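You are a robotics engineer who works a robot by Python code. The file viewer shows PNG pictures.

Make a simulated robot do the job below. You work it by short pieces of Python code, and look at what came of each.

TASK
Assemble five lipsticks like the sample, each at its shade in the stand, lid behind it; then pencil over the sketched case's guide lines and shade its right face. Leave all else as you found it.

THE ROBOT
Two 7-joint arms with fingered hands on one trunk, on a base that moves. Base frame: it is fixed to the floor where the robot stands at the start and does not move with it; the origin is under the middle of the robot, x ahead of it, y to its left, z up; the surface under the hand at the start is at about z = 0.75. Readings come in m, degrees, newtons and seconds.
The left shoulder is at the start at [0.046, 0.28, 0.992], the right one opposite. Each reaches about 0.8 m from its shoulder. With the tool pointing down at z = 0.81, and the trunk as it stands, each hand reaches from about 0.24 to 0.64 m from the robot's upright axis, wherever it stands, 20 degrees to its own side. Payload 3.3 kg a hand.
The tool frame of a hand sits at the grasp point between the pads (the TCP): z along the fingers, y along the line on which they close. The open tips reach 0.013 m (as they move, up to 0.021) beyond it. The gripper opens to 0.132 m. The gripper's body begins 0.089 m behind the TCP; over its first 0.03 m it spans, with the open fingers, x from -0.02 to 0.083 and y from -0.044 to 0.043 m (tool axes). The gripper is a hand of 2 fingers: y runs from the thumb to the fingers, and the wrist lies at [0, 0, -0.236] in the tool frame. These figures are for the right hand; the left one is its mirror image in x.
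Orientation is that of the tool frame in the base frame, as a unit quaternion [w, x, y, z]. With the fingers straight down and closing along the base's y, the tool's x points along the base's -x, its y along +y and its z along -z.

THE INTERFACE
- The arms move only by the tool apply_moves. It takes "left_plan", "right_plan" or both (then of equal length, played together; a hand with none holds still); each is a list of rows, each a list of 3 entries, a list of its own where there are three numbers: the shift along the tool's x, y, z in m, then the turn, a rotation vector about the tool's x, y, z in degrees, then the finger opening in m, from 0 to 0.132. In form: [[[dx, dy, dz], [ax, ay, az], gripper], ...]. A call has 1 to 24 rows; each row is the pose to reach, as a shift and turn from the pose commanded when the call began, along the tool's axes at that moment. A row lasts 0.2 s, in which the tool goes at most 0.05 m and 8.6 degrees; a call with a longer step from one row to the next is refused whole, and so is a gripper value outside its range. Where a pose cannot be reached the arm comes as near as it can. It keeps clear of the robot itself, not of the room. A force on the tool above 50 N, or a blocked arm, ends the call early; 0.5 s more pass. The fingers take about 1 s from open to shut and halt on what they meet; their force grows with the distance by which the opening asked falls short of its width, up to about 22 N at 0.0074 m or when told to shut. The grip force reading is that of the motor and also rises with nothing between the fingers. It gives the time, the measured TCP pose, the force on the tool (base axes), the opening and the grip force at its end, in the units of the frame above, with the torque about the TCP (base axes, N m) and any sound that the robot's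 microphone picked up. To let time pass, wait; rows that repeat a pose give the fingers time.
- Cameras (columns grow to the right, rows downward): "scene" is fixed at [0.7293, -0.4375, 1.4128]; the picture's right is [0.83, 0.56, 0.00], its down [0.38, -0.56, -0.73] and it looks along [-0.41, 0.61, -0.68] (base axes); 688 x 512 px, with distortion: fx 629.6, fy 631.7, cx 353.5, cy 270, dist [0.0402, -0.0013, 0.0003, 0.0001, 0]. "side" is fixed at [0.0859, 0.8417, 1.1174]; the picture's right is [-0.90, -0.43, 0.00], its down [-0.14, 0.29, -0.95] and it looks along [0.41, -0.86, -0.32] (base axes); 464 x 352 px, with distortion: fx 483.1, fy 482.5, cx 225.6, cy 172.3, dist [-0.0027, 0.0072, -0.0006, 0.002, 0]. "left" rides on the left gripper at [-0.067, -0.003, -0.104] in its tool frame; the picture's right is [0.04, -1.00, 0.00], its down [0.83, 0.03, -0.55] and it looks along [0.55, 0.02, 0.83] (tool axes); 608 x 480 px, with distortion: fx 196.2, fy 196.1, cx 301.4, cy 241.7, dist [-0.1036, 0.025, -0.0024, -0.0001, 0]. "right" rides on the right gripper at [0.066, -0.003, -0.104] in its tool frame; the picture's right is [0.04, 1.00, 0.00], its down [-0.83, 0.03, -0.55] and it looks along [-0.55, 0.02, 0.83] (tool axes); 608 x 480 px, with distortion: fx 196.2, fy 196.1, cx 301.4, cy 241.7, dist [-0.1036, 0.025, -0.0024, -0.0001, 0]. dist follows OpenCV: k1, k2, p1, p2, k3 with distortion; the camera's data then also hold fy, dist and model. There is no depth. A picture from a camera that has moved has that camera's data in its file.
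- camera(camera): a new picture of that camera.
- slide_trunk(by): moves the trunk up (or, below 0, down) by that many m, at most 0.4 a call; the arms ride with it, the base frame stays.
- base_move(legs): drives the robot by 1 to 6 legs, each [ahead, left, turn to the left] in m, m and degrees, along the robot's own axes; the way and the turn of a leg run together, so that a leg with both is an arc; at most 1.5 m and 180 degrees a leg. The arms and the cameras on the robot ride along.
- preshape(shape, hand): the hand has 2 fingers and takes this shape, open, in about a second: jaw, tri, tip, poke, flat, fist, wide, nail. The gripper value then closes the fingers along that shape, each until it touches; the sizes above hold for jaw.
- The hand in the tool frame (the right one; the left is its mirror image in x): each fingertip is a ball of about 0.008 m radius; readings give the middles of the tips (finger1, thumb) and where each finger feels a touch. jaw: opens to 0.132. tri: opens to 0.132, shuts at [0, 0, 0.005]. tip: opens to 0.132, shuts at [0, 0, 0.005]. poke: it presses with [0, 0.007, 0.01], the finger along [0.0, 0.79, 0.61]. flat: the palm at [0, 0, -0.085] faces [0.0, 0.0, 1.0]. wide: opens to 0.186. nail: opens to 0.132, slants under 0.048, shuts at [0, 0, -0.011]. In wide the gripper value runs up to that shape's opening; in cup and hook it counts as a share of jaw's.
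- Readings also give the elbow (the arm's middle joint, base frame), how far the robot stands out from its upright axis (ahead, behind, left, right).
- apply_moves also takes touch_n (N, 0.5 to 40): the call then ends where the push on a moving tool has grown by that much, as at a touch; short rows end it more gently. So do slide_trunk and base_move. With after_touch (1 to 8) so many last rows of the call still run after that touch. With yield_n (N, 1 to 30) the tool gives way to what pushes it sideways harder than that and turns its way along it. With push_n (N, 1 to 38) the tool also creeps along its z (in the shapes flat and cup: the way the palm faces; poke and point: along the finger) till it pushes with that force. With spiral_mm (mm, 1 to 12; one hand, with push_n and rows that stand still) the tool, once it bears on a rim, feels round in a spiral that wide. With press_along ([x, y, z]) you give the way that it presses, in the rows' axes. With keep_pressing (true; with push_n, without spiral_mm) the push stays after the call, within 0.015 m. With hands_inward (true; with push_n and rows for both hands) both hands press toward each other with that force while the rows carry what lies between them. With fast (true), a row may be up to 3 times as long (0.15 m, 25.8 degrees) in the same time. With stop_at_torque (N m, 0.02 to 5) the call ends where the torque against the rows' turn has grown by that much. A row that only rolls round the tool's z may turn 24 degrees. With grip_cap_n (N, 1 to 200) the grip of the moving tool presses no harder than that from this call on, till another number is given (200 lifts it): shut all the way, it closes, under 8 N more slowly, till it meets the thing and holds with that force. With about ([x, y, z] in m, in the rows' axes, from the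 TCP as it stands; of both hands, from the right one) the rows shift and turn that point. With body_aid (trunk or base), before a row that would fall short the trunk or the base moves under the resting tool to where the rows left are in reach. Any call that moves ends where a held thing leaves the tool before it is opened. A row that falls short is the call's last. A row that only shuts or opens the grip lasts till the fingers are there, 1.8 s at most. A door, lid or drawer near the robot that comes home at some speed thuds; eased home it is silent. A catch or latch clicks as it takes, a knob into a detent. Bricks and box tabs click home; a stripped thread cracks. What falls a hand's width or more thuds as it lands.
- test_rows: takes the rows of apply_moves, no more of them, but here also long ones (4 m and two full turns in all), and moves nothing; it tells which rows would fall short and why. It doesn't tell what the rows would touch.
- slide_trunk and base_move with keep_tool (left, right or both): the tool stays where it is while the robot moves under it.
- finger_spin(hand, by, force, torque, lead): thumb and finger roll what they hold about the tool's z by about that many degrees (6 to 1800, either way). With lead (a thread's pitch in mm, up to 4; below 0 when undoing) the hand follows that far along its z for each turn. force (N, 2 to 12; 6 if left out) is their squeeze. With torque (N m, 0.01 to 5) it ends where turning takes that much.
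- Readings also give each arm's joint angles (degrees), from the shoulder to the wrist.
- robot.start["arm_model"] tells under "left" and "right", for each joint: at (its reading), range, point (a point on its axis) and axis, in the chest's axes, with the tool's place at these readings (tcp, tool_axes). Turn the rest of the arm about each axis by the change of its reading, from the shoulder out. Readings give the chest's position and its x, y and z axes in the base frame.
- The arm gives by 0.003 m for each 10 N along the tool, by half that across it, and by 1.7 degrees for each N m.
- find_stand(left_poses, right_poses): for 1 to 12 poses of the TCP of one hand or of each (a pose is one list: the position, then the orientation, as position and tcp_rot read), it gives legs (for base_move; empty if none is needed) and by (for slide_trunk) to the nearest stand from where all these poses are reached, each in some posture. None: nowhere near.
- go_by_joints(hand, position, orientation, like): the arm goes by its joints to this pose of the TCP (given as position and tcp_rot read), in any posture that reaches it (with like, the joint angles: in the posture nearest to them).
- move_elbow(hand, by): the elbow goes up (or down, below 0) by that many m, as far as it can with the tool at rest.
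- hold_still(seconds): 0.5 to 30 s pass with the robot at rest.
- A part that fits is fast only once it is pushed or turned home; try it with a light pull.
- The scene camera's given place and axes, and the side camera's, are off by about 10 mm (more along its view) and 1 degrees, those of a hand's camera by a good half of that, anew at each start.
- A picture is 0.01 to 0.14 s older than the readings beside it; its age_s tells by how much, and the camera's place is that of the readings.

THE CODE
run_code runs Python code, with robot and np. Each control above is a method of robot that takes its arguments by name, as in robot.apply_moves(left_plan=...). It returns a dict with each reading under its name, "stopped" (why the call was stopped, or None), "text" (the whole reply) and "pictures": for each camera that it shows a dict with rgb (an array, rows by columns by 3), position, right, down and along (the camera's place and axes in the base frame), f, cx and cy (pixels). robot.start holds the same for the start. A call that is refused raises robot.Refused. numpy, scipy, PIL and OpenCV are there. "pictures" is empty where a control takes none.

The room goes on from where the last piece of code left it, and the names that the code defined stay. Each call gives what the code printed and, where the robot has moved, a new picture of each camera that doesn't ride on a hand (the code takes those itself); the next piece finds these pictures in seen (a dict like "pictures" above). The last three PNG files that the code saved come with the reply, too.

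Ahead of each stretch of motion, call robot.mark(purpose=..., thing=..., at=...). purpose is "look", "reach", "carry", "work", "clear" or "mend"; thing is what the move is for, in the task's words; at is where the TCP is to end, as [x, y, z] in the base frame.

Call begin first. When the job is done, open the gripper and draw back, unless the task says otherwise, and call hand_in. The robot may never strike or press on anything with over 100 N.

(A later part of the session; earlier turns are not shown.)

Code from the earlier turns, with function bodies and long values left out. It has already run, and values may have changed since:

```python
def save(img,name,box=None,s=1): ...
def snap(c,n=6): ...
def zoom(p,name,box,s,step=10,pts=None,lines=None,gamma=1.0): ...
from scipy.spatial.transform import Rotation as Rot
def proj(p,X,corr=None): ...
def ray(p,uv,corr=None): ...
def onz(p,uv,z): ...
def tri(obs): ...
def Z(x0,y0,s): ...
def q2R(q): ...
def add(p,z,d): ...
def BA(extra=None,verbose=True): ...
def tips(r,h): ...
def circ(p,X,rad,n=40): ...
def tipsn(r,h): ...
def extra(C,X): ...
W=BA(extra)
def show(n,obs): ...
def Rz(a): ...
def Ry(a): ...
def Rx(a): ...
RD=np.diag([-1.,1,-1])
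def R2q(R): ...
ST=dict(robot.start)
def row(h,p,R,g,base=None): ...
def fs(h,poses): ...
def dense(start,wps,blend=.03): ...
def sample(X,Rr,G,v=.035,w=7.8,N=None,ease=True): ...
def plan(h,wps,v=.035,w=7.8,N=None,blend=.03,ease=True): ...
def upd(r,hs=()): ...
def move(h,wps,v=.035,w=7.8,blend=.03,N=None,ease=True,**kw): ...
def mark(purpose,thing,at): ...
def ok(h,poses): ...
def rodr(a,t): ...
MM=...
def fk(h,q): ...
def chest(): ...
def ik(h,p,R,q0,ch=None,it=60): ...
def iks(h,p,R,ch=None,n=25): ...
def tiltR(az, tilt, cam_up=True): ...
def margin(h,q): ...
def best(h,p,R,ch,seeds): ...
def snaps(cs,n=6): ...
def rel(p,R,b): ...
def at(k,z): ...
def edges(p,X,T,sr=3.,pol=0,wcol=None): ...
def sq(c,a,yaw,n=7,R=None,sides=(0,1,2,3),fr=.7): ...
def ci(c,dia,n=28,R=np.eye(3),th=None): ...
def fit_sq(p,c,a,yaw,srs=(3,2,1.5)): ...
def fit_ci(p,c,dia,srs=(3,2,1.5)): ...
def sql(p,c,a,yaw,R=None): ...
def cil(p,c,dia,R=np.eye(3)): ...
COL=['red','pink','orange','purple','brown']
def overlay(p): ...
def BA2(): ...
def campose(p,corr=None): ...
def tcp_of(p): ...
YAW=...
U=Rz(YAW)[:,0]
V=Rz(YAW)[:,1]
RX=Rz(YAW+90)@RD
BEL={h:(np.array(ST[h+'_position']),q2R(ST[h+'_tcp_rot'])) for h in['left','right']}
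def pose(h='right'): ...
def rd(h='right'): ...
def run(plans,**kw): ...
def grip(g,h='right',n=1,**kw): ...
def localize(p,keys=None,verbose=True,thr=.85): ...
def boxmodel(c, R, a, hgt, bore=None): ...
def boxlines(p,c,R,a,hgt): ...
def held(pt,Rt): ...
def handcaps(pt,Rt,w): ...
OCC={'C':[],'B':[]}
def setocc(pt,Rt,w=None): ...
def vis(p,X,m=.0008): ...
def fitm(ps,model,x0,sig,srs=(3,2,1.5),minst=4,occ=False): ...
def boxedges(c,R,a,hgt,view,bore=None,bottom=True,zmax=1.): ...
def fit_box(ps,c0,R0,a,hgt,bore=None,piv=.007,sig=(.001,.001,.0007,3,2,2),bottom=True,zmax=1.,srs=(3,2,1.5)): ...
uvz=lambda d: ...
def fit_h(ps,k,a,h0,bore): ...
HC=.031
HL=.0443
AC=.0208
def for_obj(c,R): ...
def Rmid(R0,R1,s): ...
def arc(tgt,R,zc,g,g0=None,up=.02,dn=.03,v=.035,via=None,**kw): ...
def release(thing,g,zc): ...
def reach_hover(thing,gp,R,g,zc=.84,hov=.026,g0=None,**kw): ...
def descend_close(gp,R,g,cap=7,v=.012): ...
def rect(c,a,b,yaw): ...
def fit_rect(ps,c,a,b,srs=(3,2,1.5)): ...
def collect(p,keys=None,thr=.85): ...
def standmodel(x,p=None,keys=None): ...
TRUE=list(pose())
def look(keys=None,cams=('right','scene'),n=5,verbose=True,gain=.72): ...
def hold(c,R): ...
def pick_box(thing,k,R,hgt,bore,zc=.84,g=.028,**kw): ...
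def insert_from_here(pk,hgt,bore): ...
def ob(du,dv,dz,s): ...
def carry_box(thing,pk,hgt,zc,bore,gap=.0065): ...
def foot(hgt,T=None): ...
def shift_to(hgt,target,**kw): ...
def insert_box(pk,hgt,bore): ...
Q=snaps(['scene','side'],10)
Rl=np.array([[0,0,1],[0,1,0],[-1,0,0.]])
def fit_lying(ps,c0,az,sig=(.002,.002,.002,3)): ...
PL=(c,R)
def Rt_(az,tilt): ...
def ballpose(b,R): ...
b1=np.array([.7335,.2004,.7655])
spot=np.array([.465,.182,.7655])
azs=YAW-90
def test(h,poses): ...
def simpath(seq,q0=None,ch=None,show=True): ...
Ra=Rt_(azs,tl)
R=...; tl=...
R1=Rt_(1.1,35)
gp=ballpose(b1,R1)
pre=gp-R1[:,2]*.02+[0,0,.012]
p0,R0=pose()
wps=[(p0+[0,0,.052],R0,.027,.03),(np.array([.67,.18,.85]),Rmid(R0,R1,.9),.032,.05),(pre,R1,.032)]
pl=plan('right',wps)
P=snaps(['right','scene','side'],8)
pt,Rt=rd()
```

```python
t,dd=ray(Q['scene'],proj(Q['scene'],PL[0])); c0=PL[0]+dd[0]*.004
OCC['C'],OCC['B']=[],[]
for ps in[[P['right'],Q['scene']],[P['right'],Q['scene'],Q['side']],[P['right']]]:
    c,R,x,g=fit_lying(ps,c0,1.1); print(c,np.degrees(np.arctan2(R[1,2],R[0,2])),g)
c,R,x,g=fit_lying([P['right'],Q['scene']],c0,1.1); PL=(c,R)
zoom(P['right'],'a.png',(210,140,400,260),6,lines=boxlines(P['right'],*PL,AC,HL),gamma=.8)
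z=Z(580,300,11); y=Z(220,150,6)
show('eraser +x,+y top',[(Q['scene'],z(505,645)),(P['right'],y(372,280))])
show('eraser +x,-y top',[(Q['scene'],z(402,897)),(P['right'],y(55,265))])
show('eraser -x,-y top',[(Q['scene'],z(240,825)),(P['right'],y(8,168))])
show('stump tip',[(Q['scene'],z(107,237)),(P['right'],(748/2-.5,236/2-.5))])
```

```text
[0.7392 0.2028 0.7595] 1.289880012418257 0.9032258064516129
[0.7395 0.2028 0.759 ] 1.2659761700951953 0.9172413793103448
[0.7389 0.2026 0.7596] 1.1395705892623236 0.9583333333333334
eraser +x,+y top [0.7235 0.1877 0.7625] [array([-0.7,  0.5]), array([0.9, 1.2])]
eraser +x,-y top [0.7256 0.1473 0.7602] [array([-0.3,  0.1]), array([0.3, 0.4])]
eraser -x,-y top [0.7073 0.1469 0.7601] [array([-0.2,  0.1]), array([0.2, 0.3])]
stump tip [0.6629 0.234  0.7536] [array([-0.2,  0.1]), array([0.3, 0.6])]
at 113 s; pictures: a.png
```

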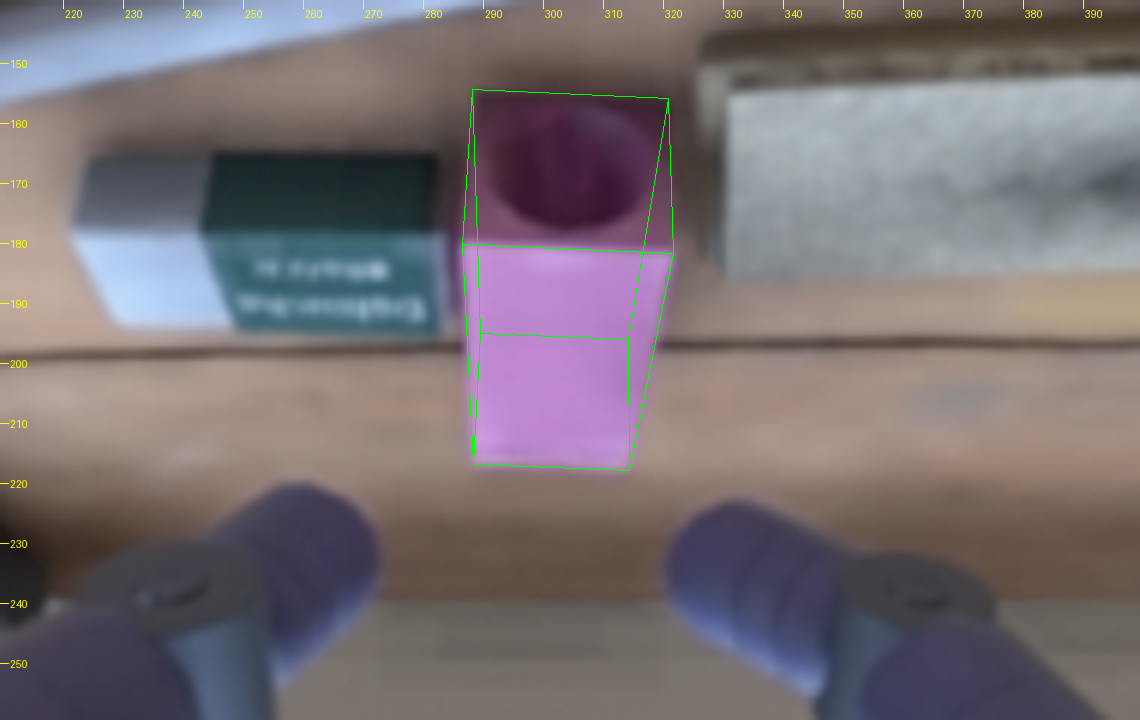

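```python
BEL['right']=(.5*(pose()[0]+tcp_of(P['right'])[0]),pose()[1])
b1=np.array([.7335,.2027,.764]); gp=ballpose(b1,R1)
mark('reach','pink lid',gp)
pl=plan('right',[(gp+[-.002,0,.012],R1,.029,.008),(gp,R1,.028)],v=.01)
r=run({'right':pl},touch_n=5)
P=snaps(['right'],6)
c,R,x,g=fit_lying([P['right']],PL[0],1.2); pt,Rt=tcp_of(P['right']); print(c,g,'ball rel. to lid end',R.T@(pt+Rt[:,2]*.005-c))
zoom(P['right'],'a.png',(210,160,400,280),6,lines=boxlines(P['right'],c,R,AC,HL),gamma=.8)
```

```text
[right] t=114.5 p=[0.7342 0.2046 0.7671] err=[ 3.6  2.  -1. ] er=[ 0.  -0.2 -0. ] F=[-0.4, 0.3, 0.7] w=0.029 gf=0.0 j=[65, 17, -90, 19, -31, -14, 19] stop=None
[0.7403 0.2041 0.7598] 0.9333333333333333 ball rel. to lid end [-0.0037  0.0015 -0.0036]
at 115 s; pictures: scene, side, a.png
```

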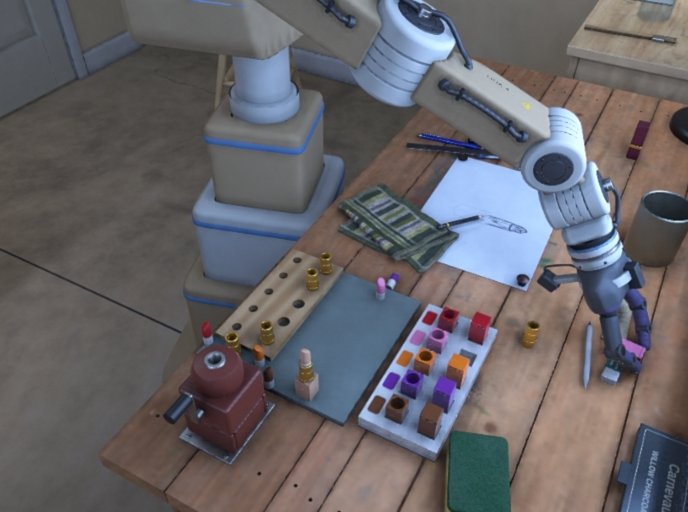

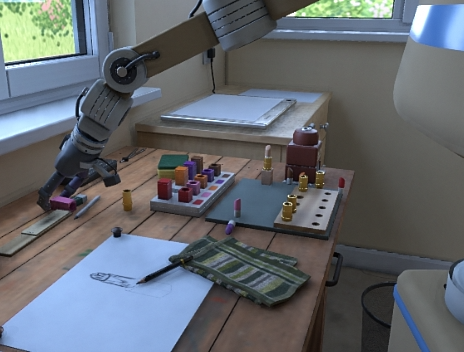

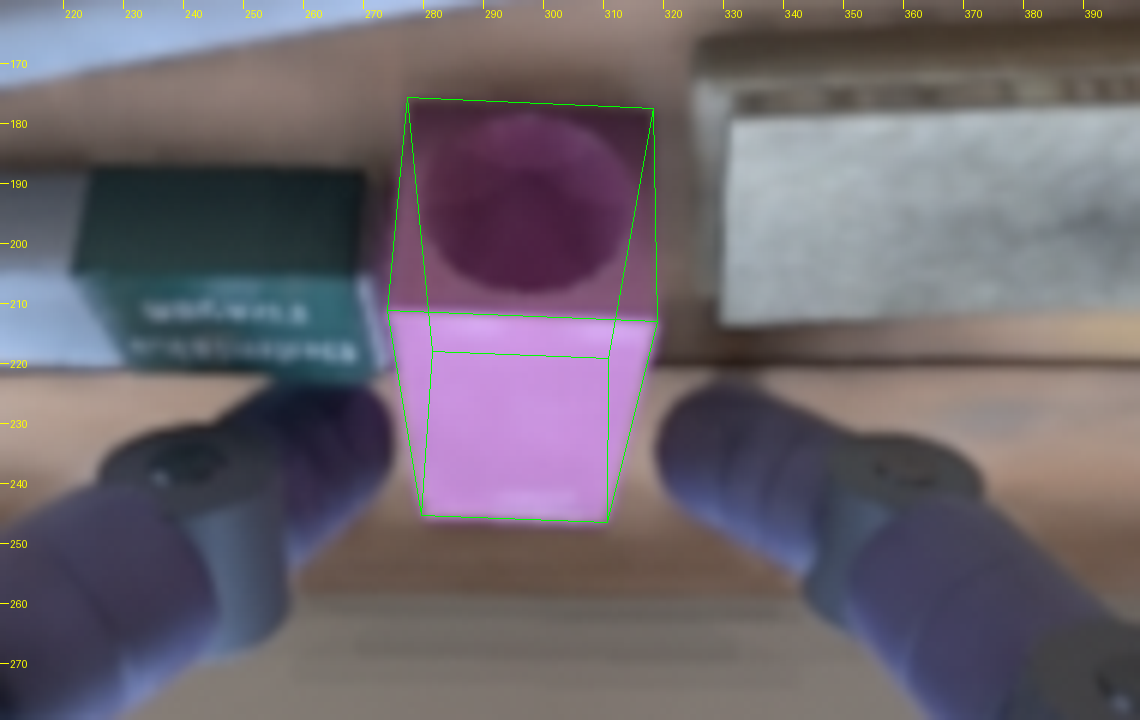

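```python
p0,R0=pose(); g1=p0+[-.002,-.001,.0003]
run({'right':[(g1,R0,.027),(g1,R0,0.)]},grip_cap_n=8); print(ST.get('right_touch'))
P=snaps(['right'],6); pt,Rt=tcp_of(P['right']); setocc(pt,Rt)
c,R,x,g=fit_lying([P['right']],c,1.2); print(c,np.degrees(np.arctan2(R[1,2],R[0,2])),g,'ball rel. to lid end',R.T@(pt+Rt[:,2]*.005-c))
TRUE[:]=[pt,Rt]; hold(c,R)
zoom(P['right'],'a.png',(210,160,400,280),6,lines=boxlines(P['right'],c,R,AC,HL),gamma=.8)
spotc=np.array([.465,.176,.7605])
Robj=Rz(azs)@Rl
sp,sR=for_obj(spotc,Robj)
p0,R0=pose()
wps=[(p0+[-.012,0,.05],R0,0,.025),(np.array([.55,.21,.84]),Rmid(R0,sR,.75),0,.06),(sp+[0,0,.04],sR,0,.02),(sp+[0,0,.008],sR,0)]
pl=plan('right',wps); print(len(pl),test('right',[q[:2] for q in pl]))
Rb=Rt_(azs,-60); print(test('right',[q[:2] for q in pl[1::2]]+[(sp,sR),(sp,Rt_(azs,-10)),(sp,Rb)]))
```

```text
[right] t=115.7 p=[0.7309 0.2028 0.7669] err=[ 2.3  1.2 -1.5] er=[ 0.  -0.2 -0. ] F=[0.1, -0.5, 0.1] w=0.0191 gf=7.9 j=[65, 20, -90, 24, -32, -17, 21] stop=None
[[-0.0004, 0.01, 0.0057], [0.0008, -0.0119, 0.0043]]
[0.7393 0.2029 0.7604] 0.5136281133911725 0.9333333333333333 ball rel. to lid end [-0.003  0.002 -0.005]
15 every row is in reach
every row is in reach
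at 116 s; pictures: scene, side, a.png
```

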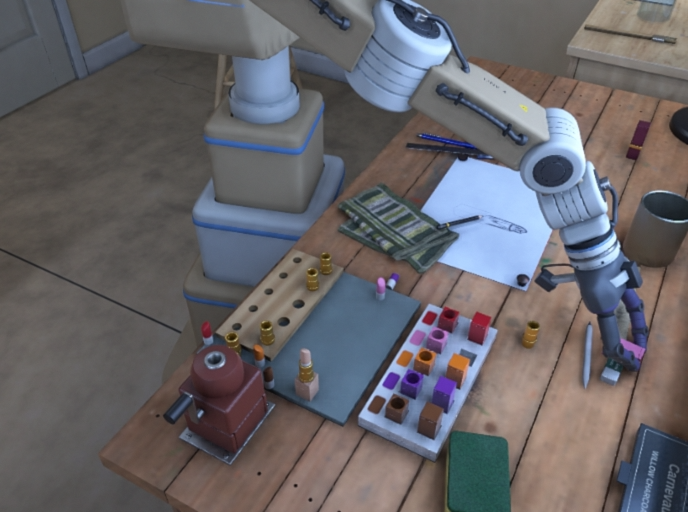

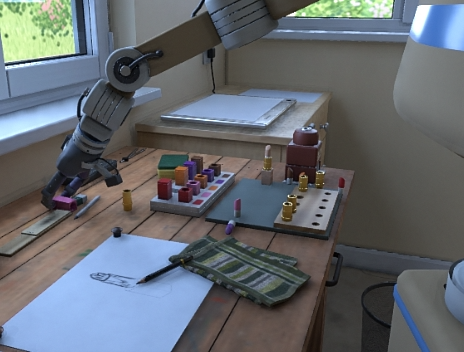

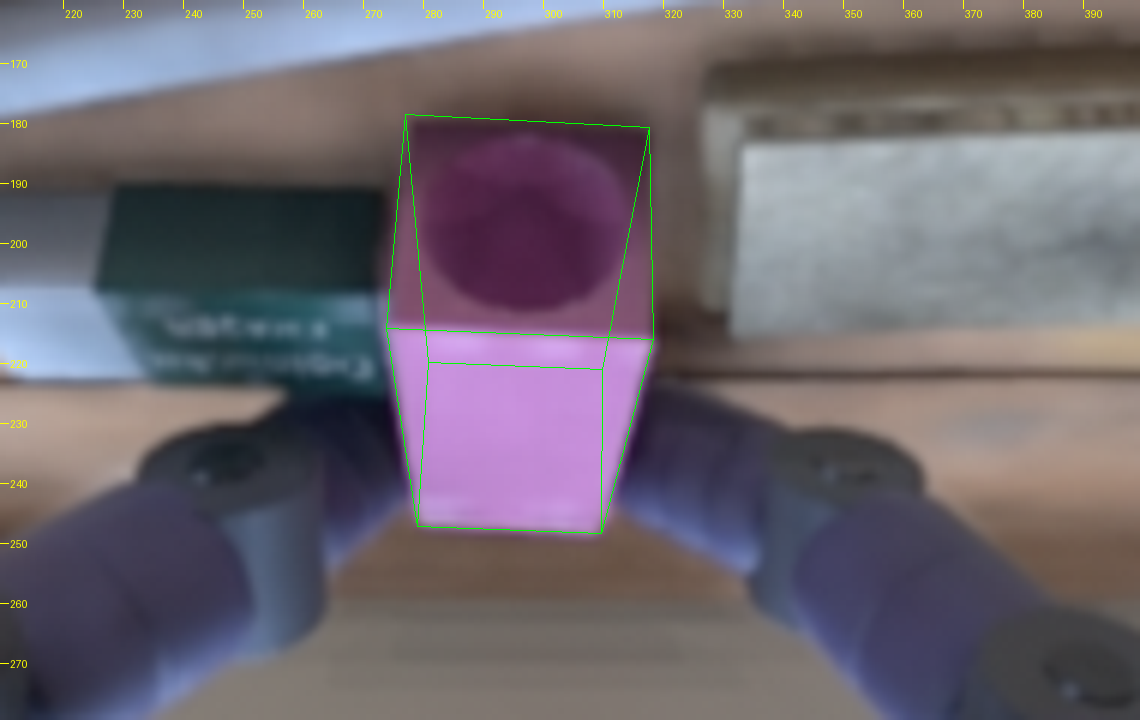

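```python
wps=[(p0+[0,0,.055],R0,0,.03),(np.array([.56,.21,.84]),Rmid(R0,sR,.72),0,.06),(sp+[0,0,.04],sR,0,.02),(sp+[0,0,.007],sR,0)]
mark('carry','pink lid',sp)
move('right',wps)
P=snaps(['right','scene','side'],6); pt,Rt=tcp_of(P['right']); setocc(pt,Rt); TRUE[:]=[pt,Rt]
c,R=held(pt,Rt); print(c,R[:,2])
zoom(P['right'],'a.png',(210,160,400,280),6,lines=boxlines(P['right'],c,R,AC,HL),gamma=.8)
zoom(P['side'],'b.png',(130,170,250,260),9,lines=boxlines(P['side'],c,R,AC,HL),gamma=.7)
```

```text
[right] t=120.2 p=[0.4661 0.1845 0.7751] err=[0.1 0.4 0.5] er=[-0.3 -0.2  0.1] F=[0.0, -0.4, 0.1] w=0.0182 gf=7.8 j=[79, -1, -134, 56, -81, 6, 167] stop=None
[0.4657 0.1767 0.7684] [ 0.1116 -0.9937  0.0042]
at 120 s; pictures: scene, side, a.png, b.png
```

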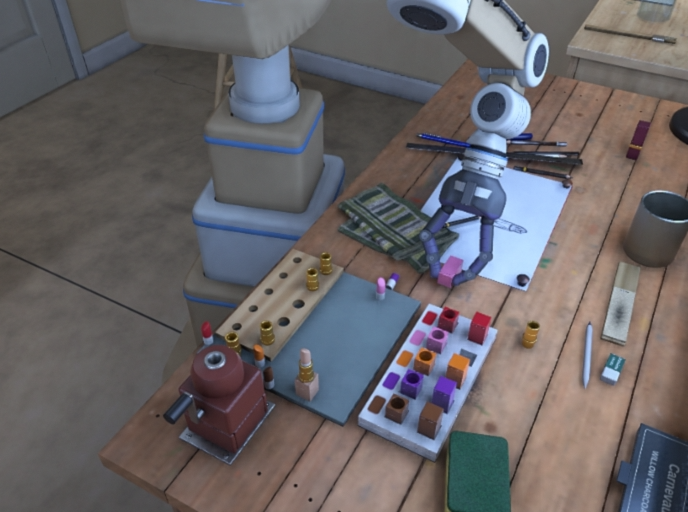

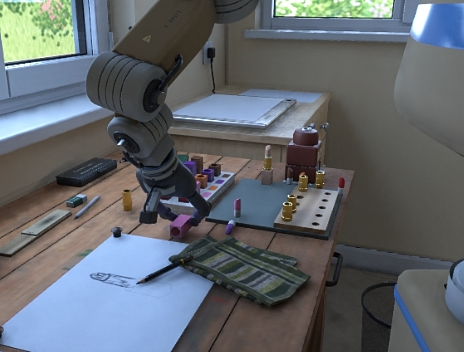

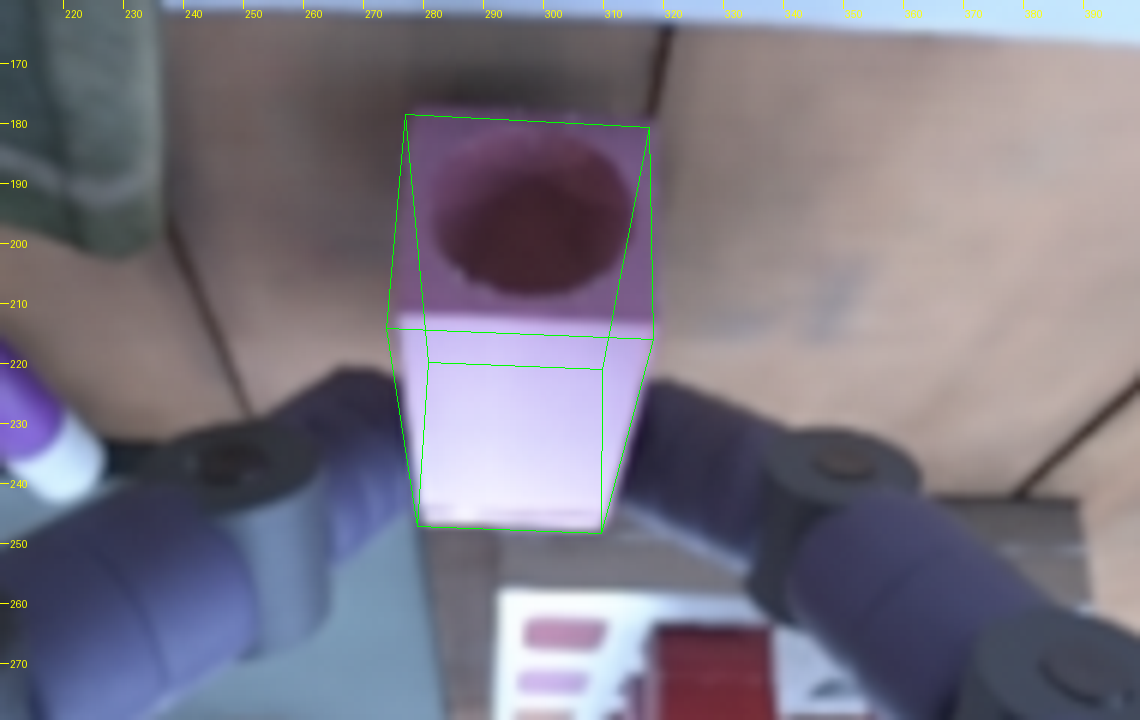

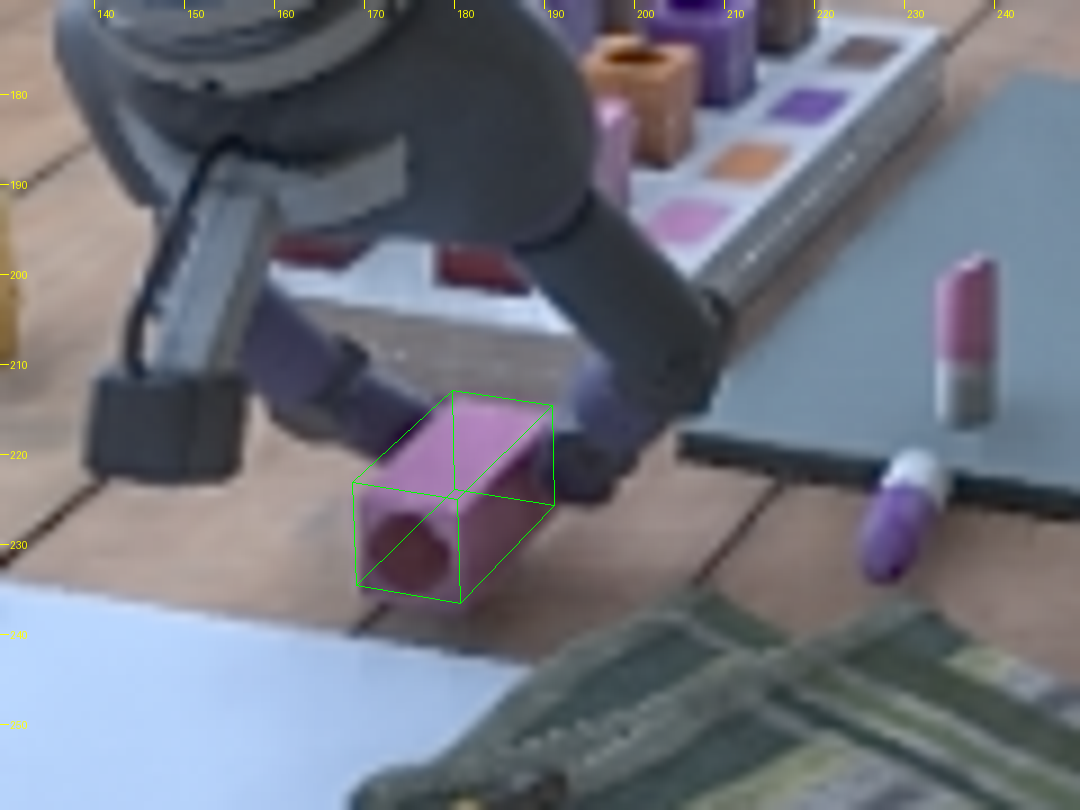

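```python
p0,R0=pose()
r=run({'right':[(p0-[0,0,s],R0,0) for s in(.003,.006,.009,.012)]},touch_n=2.5)
P=snaps(['right','scene','side'],6); pt,Rt=tcp_of(P['right']); setocc(pt,Rt)
c,R=held(pt,Rt); c,R,x,g=fit_lying([P['right'],P['scene']],c,azs); print(c,np.degrees(np.arctan2(R[1,2],R[0,2])),x,g)
az2=float(np.degrees(np.arctan2(R[1,2],R[0,2]))); PL=(c,R)
b2=c-R[:,2]*.0075+[0,0,.002]
bnow=pose()[0]+pose()[1][:,2]*.005
sw=[(ballpose(bnow+(b2-bnow)*s+[0,0,.003*np.sin(np.pi*s)],Rt_(az2,35-87*s)),Rt_(az2,35-87*s),.033) for s in np.r_[.05,np.linspace(.14,.97,11),1]]
print(test('right',[q[:2] for q in sw]),b2)
zoom(P['right'],'a.png',(210,160,400,280),6,lines=boxlines(P['right'],c,R,AC,HL),gamma=.8)
```

```text
[right] t=121.7 p=[0.4652 0.185  0.7673] err=[-0.8  0.9  4.7] er=[-0.2 -0.   0.2] F=[0.0, 0.4, -0.3] w=0.0184 gf=7.9 j=[78, -2, -135, 52, -80, 6, 165] stop=stopped in row 4 (right hand): the force on the tool changed by as much as was asked; the commanded pose now lies on the row's line, as far along as the tool got
[0.4667 0.1756 0.7596] -83.86651903175219 [ 0.0006 -0.0002 -0.0005 -0.2086] 0.9213483146067416
every row is in reach [0.4659 0.1831 0.7616]
at 122 s; pictures: scene, side, a.png
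```

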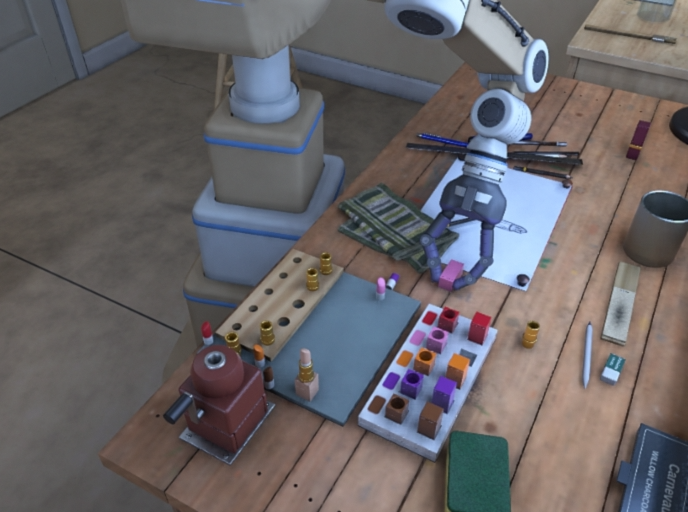

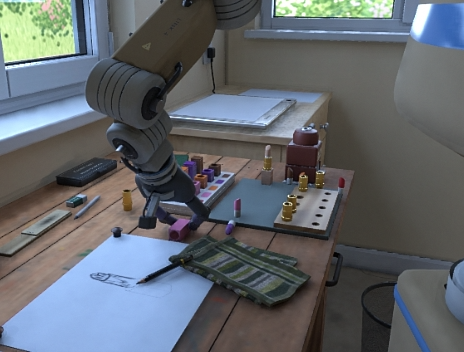

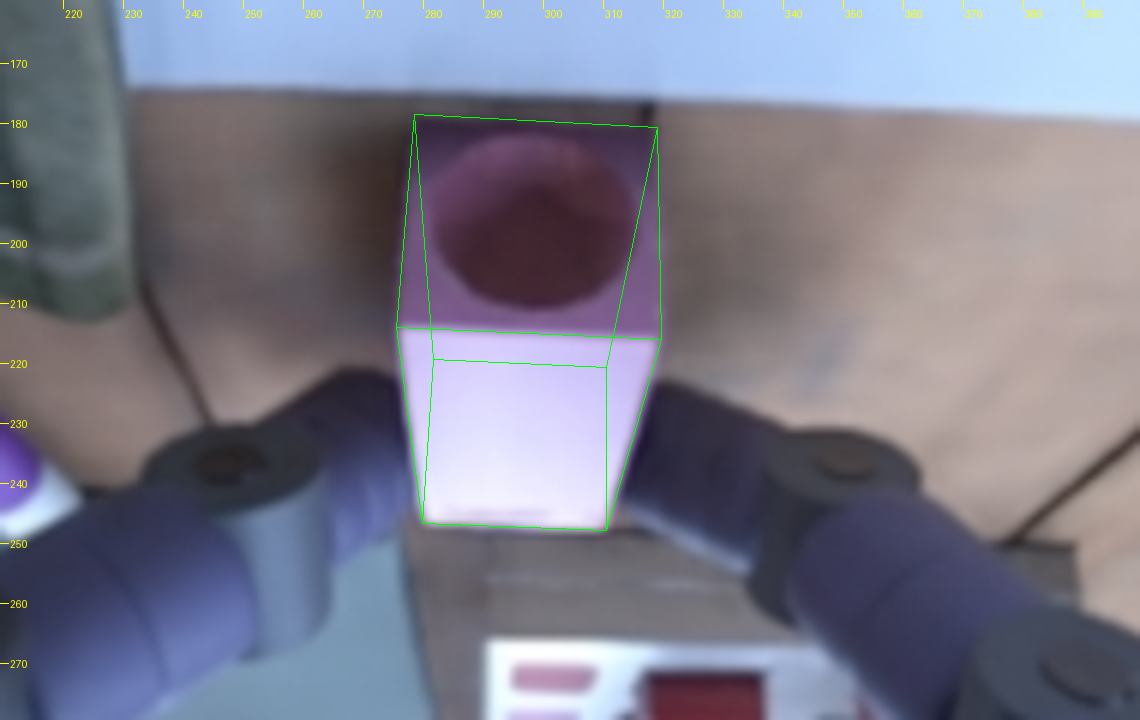

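```python
b2=c-R[:,2]*.0075+[0,0,.0035]
mark('reach','pink lid',ballpose(b2,Rt_(az2,-52)))
p0,R0=pose()
sw=[(p0,R0,.033)]+[(ballpose(bnow+(b2-bnow)*s+[0,0,.003*np.sin(np.pi*s)],Rt_(az2,35-87*s)),Rt_(az2,35-87*s),.033) for s in np.r_[.05,np.linspace(.14,.97,11),1]]
run({'right':sw})
P=snaps(['right','scene','side'],8); pt,Rt=tcp_of(P['right']); setocc(pt,Rt)
c,R,x,g=fit_lying([P['right']],PL[0],az2,sig=(.002,.002,.0007,3)); print(c,np.degrees(np.arctan2(R[1,2],R[0,2])),x,g,'ball rel',R.T@(pt+Rt[:,2]*.005-c))
zoom(P['right'],'a.png',(210,150,400,280),6,lines=boxlines(P['right'],c,R,AC,HL),gamma=.8)
zoom(P['side'],'b.png',(130,150,270,260),8,gamma=.7)
```

```text
[right] t=126.1 p=[0.4691 0.1789 0.7653] err=[ 2.8 -0.3 -0.9] er=[ 0.2 -0.1 -0.2] F=[-0.4, -0.7, 0.1] w=0.0343 gf=0.1 j=[53, 60, -102, 70, -11, 42, 129] stop=None
[0.4665 0.1766 0.7614] -83.94146709054989 [-0.0002  0.001   0.0018 -0.0749] 0.9148936170212766 ball rel [-0.0017  0.0027 -0.0052]
at 126 s; pictures: scene, side, a.png, b.png
```

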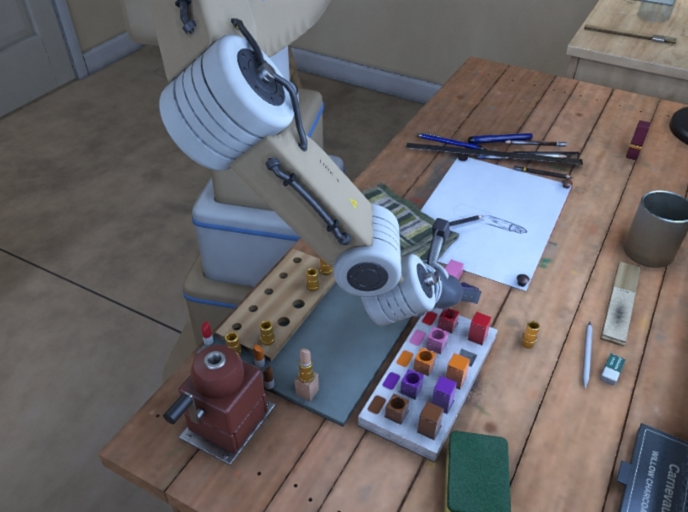

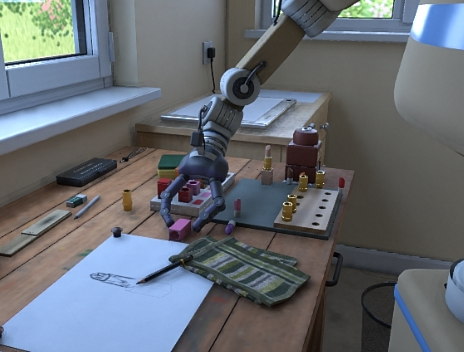

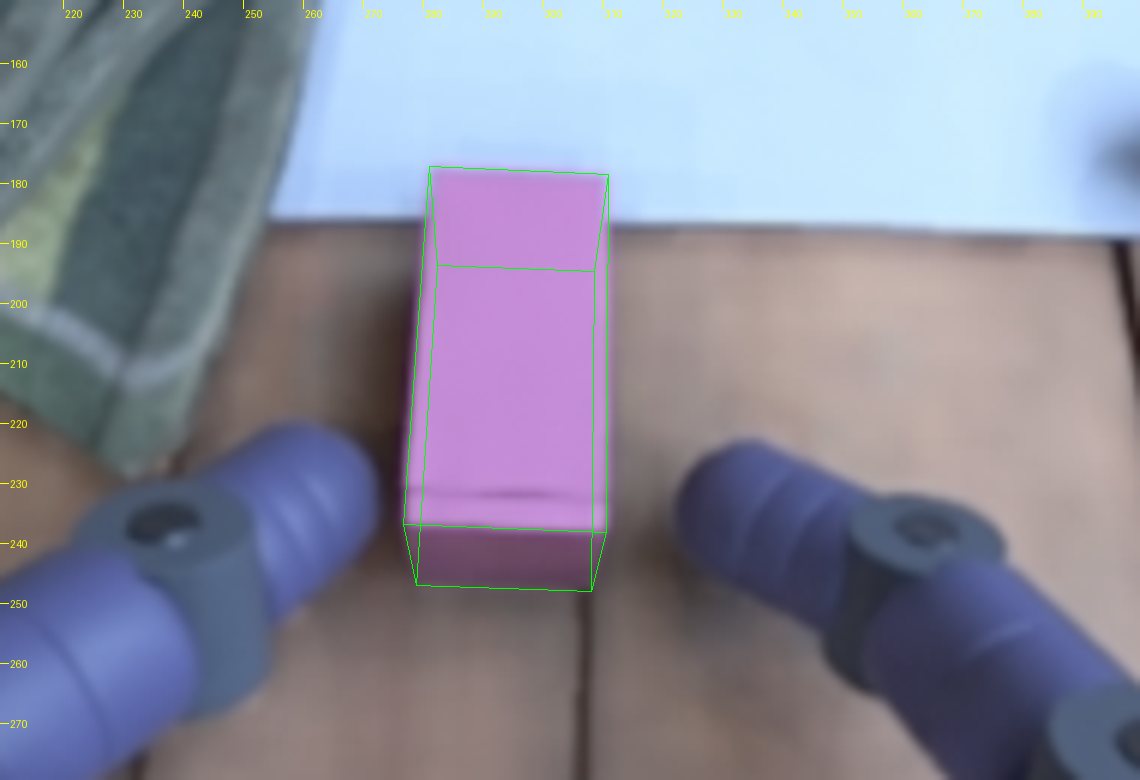

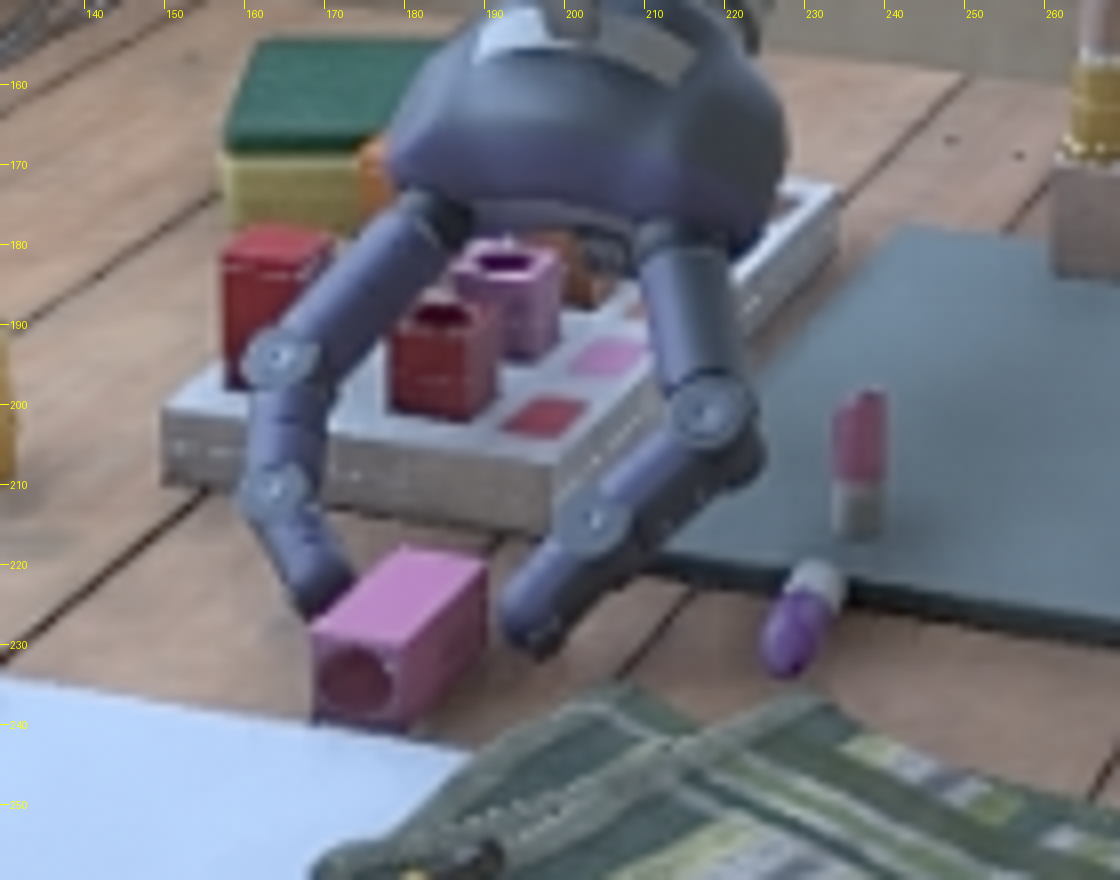

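```python
p0,R0=pose(); g1=p0-U*.0024+V*.0018+[0,0,-.0005]
run({'right':[(g1,R0,.028),(g1,R0,0.)]},grip_cap_n=9); print(ST.get('right_touch'))
P=snaps(['right','scene','side'],8); pt,Rt=tcp_of(P['right']); setocc(pt,Rt)
c,R,x,g=fit_lying([P['right']],np.r_[c[:2],.7605],az2,sig=(.002,.002,.0002,3)); print(c,np.degrees(np.arctan2(R[1,2],R[0,2])),x,g,'ball rel',R.T@(pt+Rt[:,2]*.005-c))
TRUE[:]=[pt,Rt]
# upright frame: x=u, y=v, z=closed end
Rup=R@Rz(-90) if (R@Rz(-90))[:,0]@U>0 else R@Rz(90)
hold(c,Rup); print(Rup)
zoom(P['right'],'a.png',(210,150,400,280),6,lines=boxlines(P['right'],c,R,AC,HL),gamma=.8)
hp,hR=for_obj(W['Bpink']+[0,0,HL+.008],Rz(YAW)); print(hp,hR[:,2])
p0,R0=pose()
wps=[(p0+[0,0,.03]+V*.004,R0,0,.02),(np.array([.505,.16,.865]),Rmid(R0,hR,.55),0,.04),(hp+[0,0,.05],hR,0,.025),(hp,hR,0)]
pl=plan('right',wps); print(len(pl),test('right',[q[:2] for q in pl]+[(hp-[0,0,.02],hR)]))
```

```text
[right] t=127.6 p=[0.4655 0.1812 0.7647] err=[ 1.8  0.5 -1. ] er=[ 0.2 -0.1 -0.2] F=[0.2, -0.6, 0.8] w=0.018 gf=9.5 j=[53, 61, -102, 71, -11, 41, 129] stop=None
[[0.0001, 0.01, 0.0054], [0.0007, -0.0111, 0.0036]]
[0.4654 0.1771 0.7614] -84.69470050272012 [-0.0011  0.0004  0.0009 -0.8282] 0.9743589743589743 ball rel [-0.0019  0.0015 -0.0075]
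[[ 0.9957  0.      0.0925]
 [ 0.0925  0.     -0.9957]
 [-0.      1.      0.    ]]
[0.5581 0.0702 0.8173] [ 0.0592 -0.6097 -0.7904]
16 every row is in reach
at 128 s; pictures: scene, side, a.png
```

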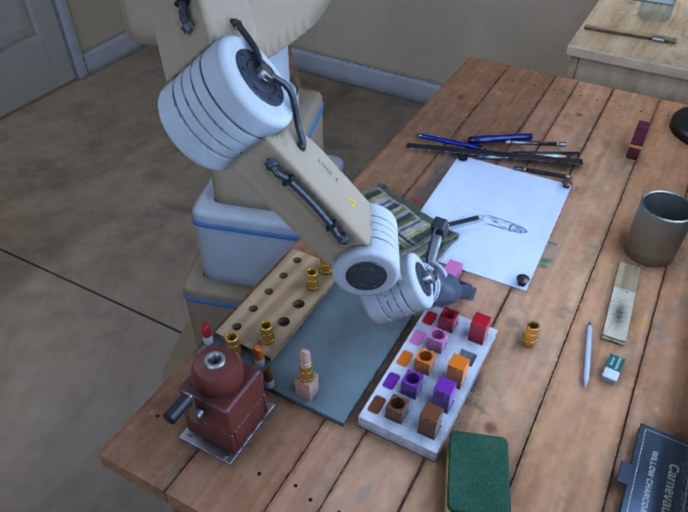

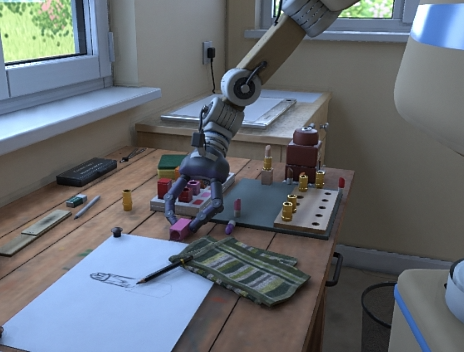

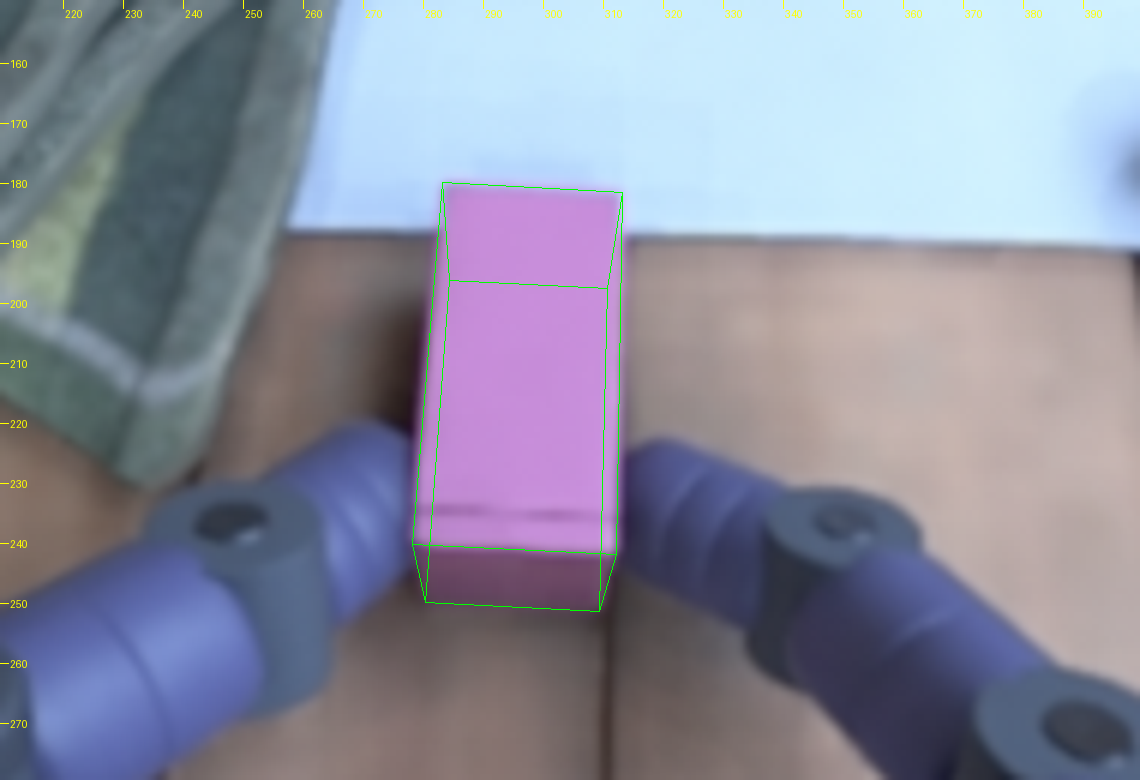

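```python
mark('carry','pink lid',hp-[0,0,.018])
run({'right':pl})
P=snaps(['right','scene','side'],8); pt,Rt=tcp_of(P['right']); setocc(pt,Rt); TRUE[:]=[pt,Rt]
c,R=held(pt,Rt); print(uvz(c-R[:,2]*HL-W['Bpink']))
zoom(P['right'],'a.png',(190,130,430,290),5,lines=boxlines(P['right'],c,R,AC,HL)+[sql(P['right'],W['Bpink'],.0223,YAW),sql(P['right'],W['Bred']+[0,0,HL-.01],AC,YAW)]+[cil(P['right'],W['F'+k]+[0,0,HC-.01],.016) for k in COL],gamma=.8)
zoom(P['side'],'b.png',(140,150,220,215),13,gamma=.7,lines=boxlines(P['side'],c,R,AC,HL))
zoom(P['scene'],'c.png',(430,295,510,385),11,gamma=.8,lines=boxlines(P['scene'],c,R,AC,HL)+[sql(P['scene'],W['Bpink'],.0223,YAW)])
```

```text
[right] t=131.3 p=[0.5606 0.0702 0.816 ] err=[ 2.5 -0.  -1.3] er=[ 0.3  0.2 -0.3] F=[-0.1, -0.2, 0.1] w=0.0183 gf=8.8 j=[82, 13, -135, 44, -80, 4, 142] stop=None
[ 2.59 -2.72  7.14]
at 131 s; pictures: scene, side, a.png, b.png, c.png
```

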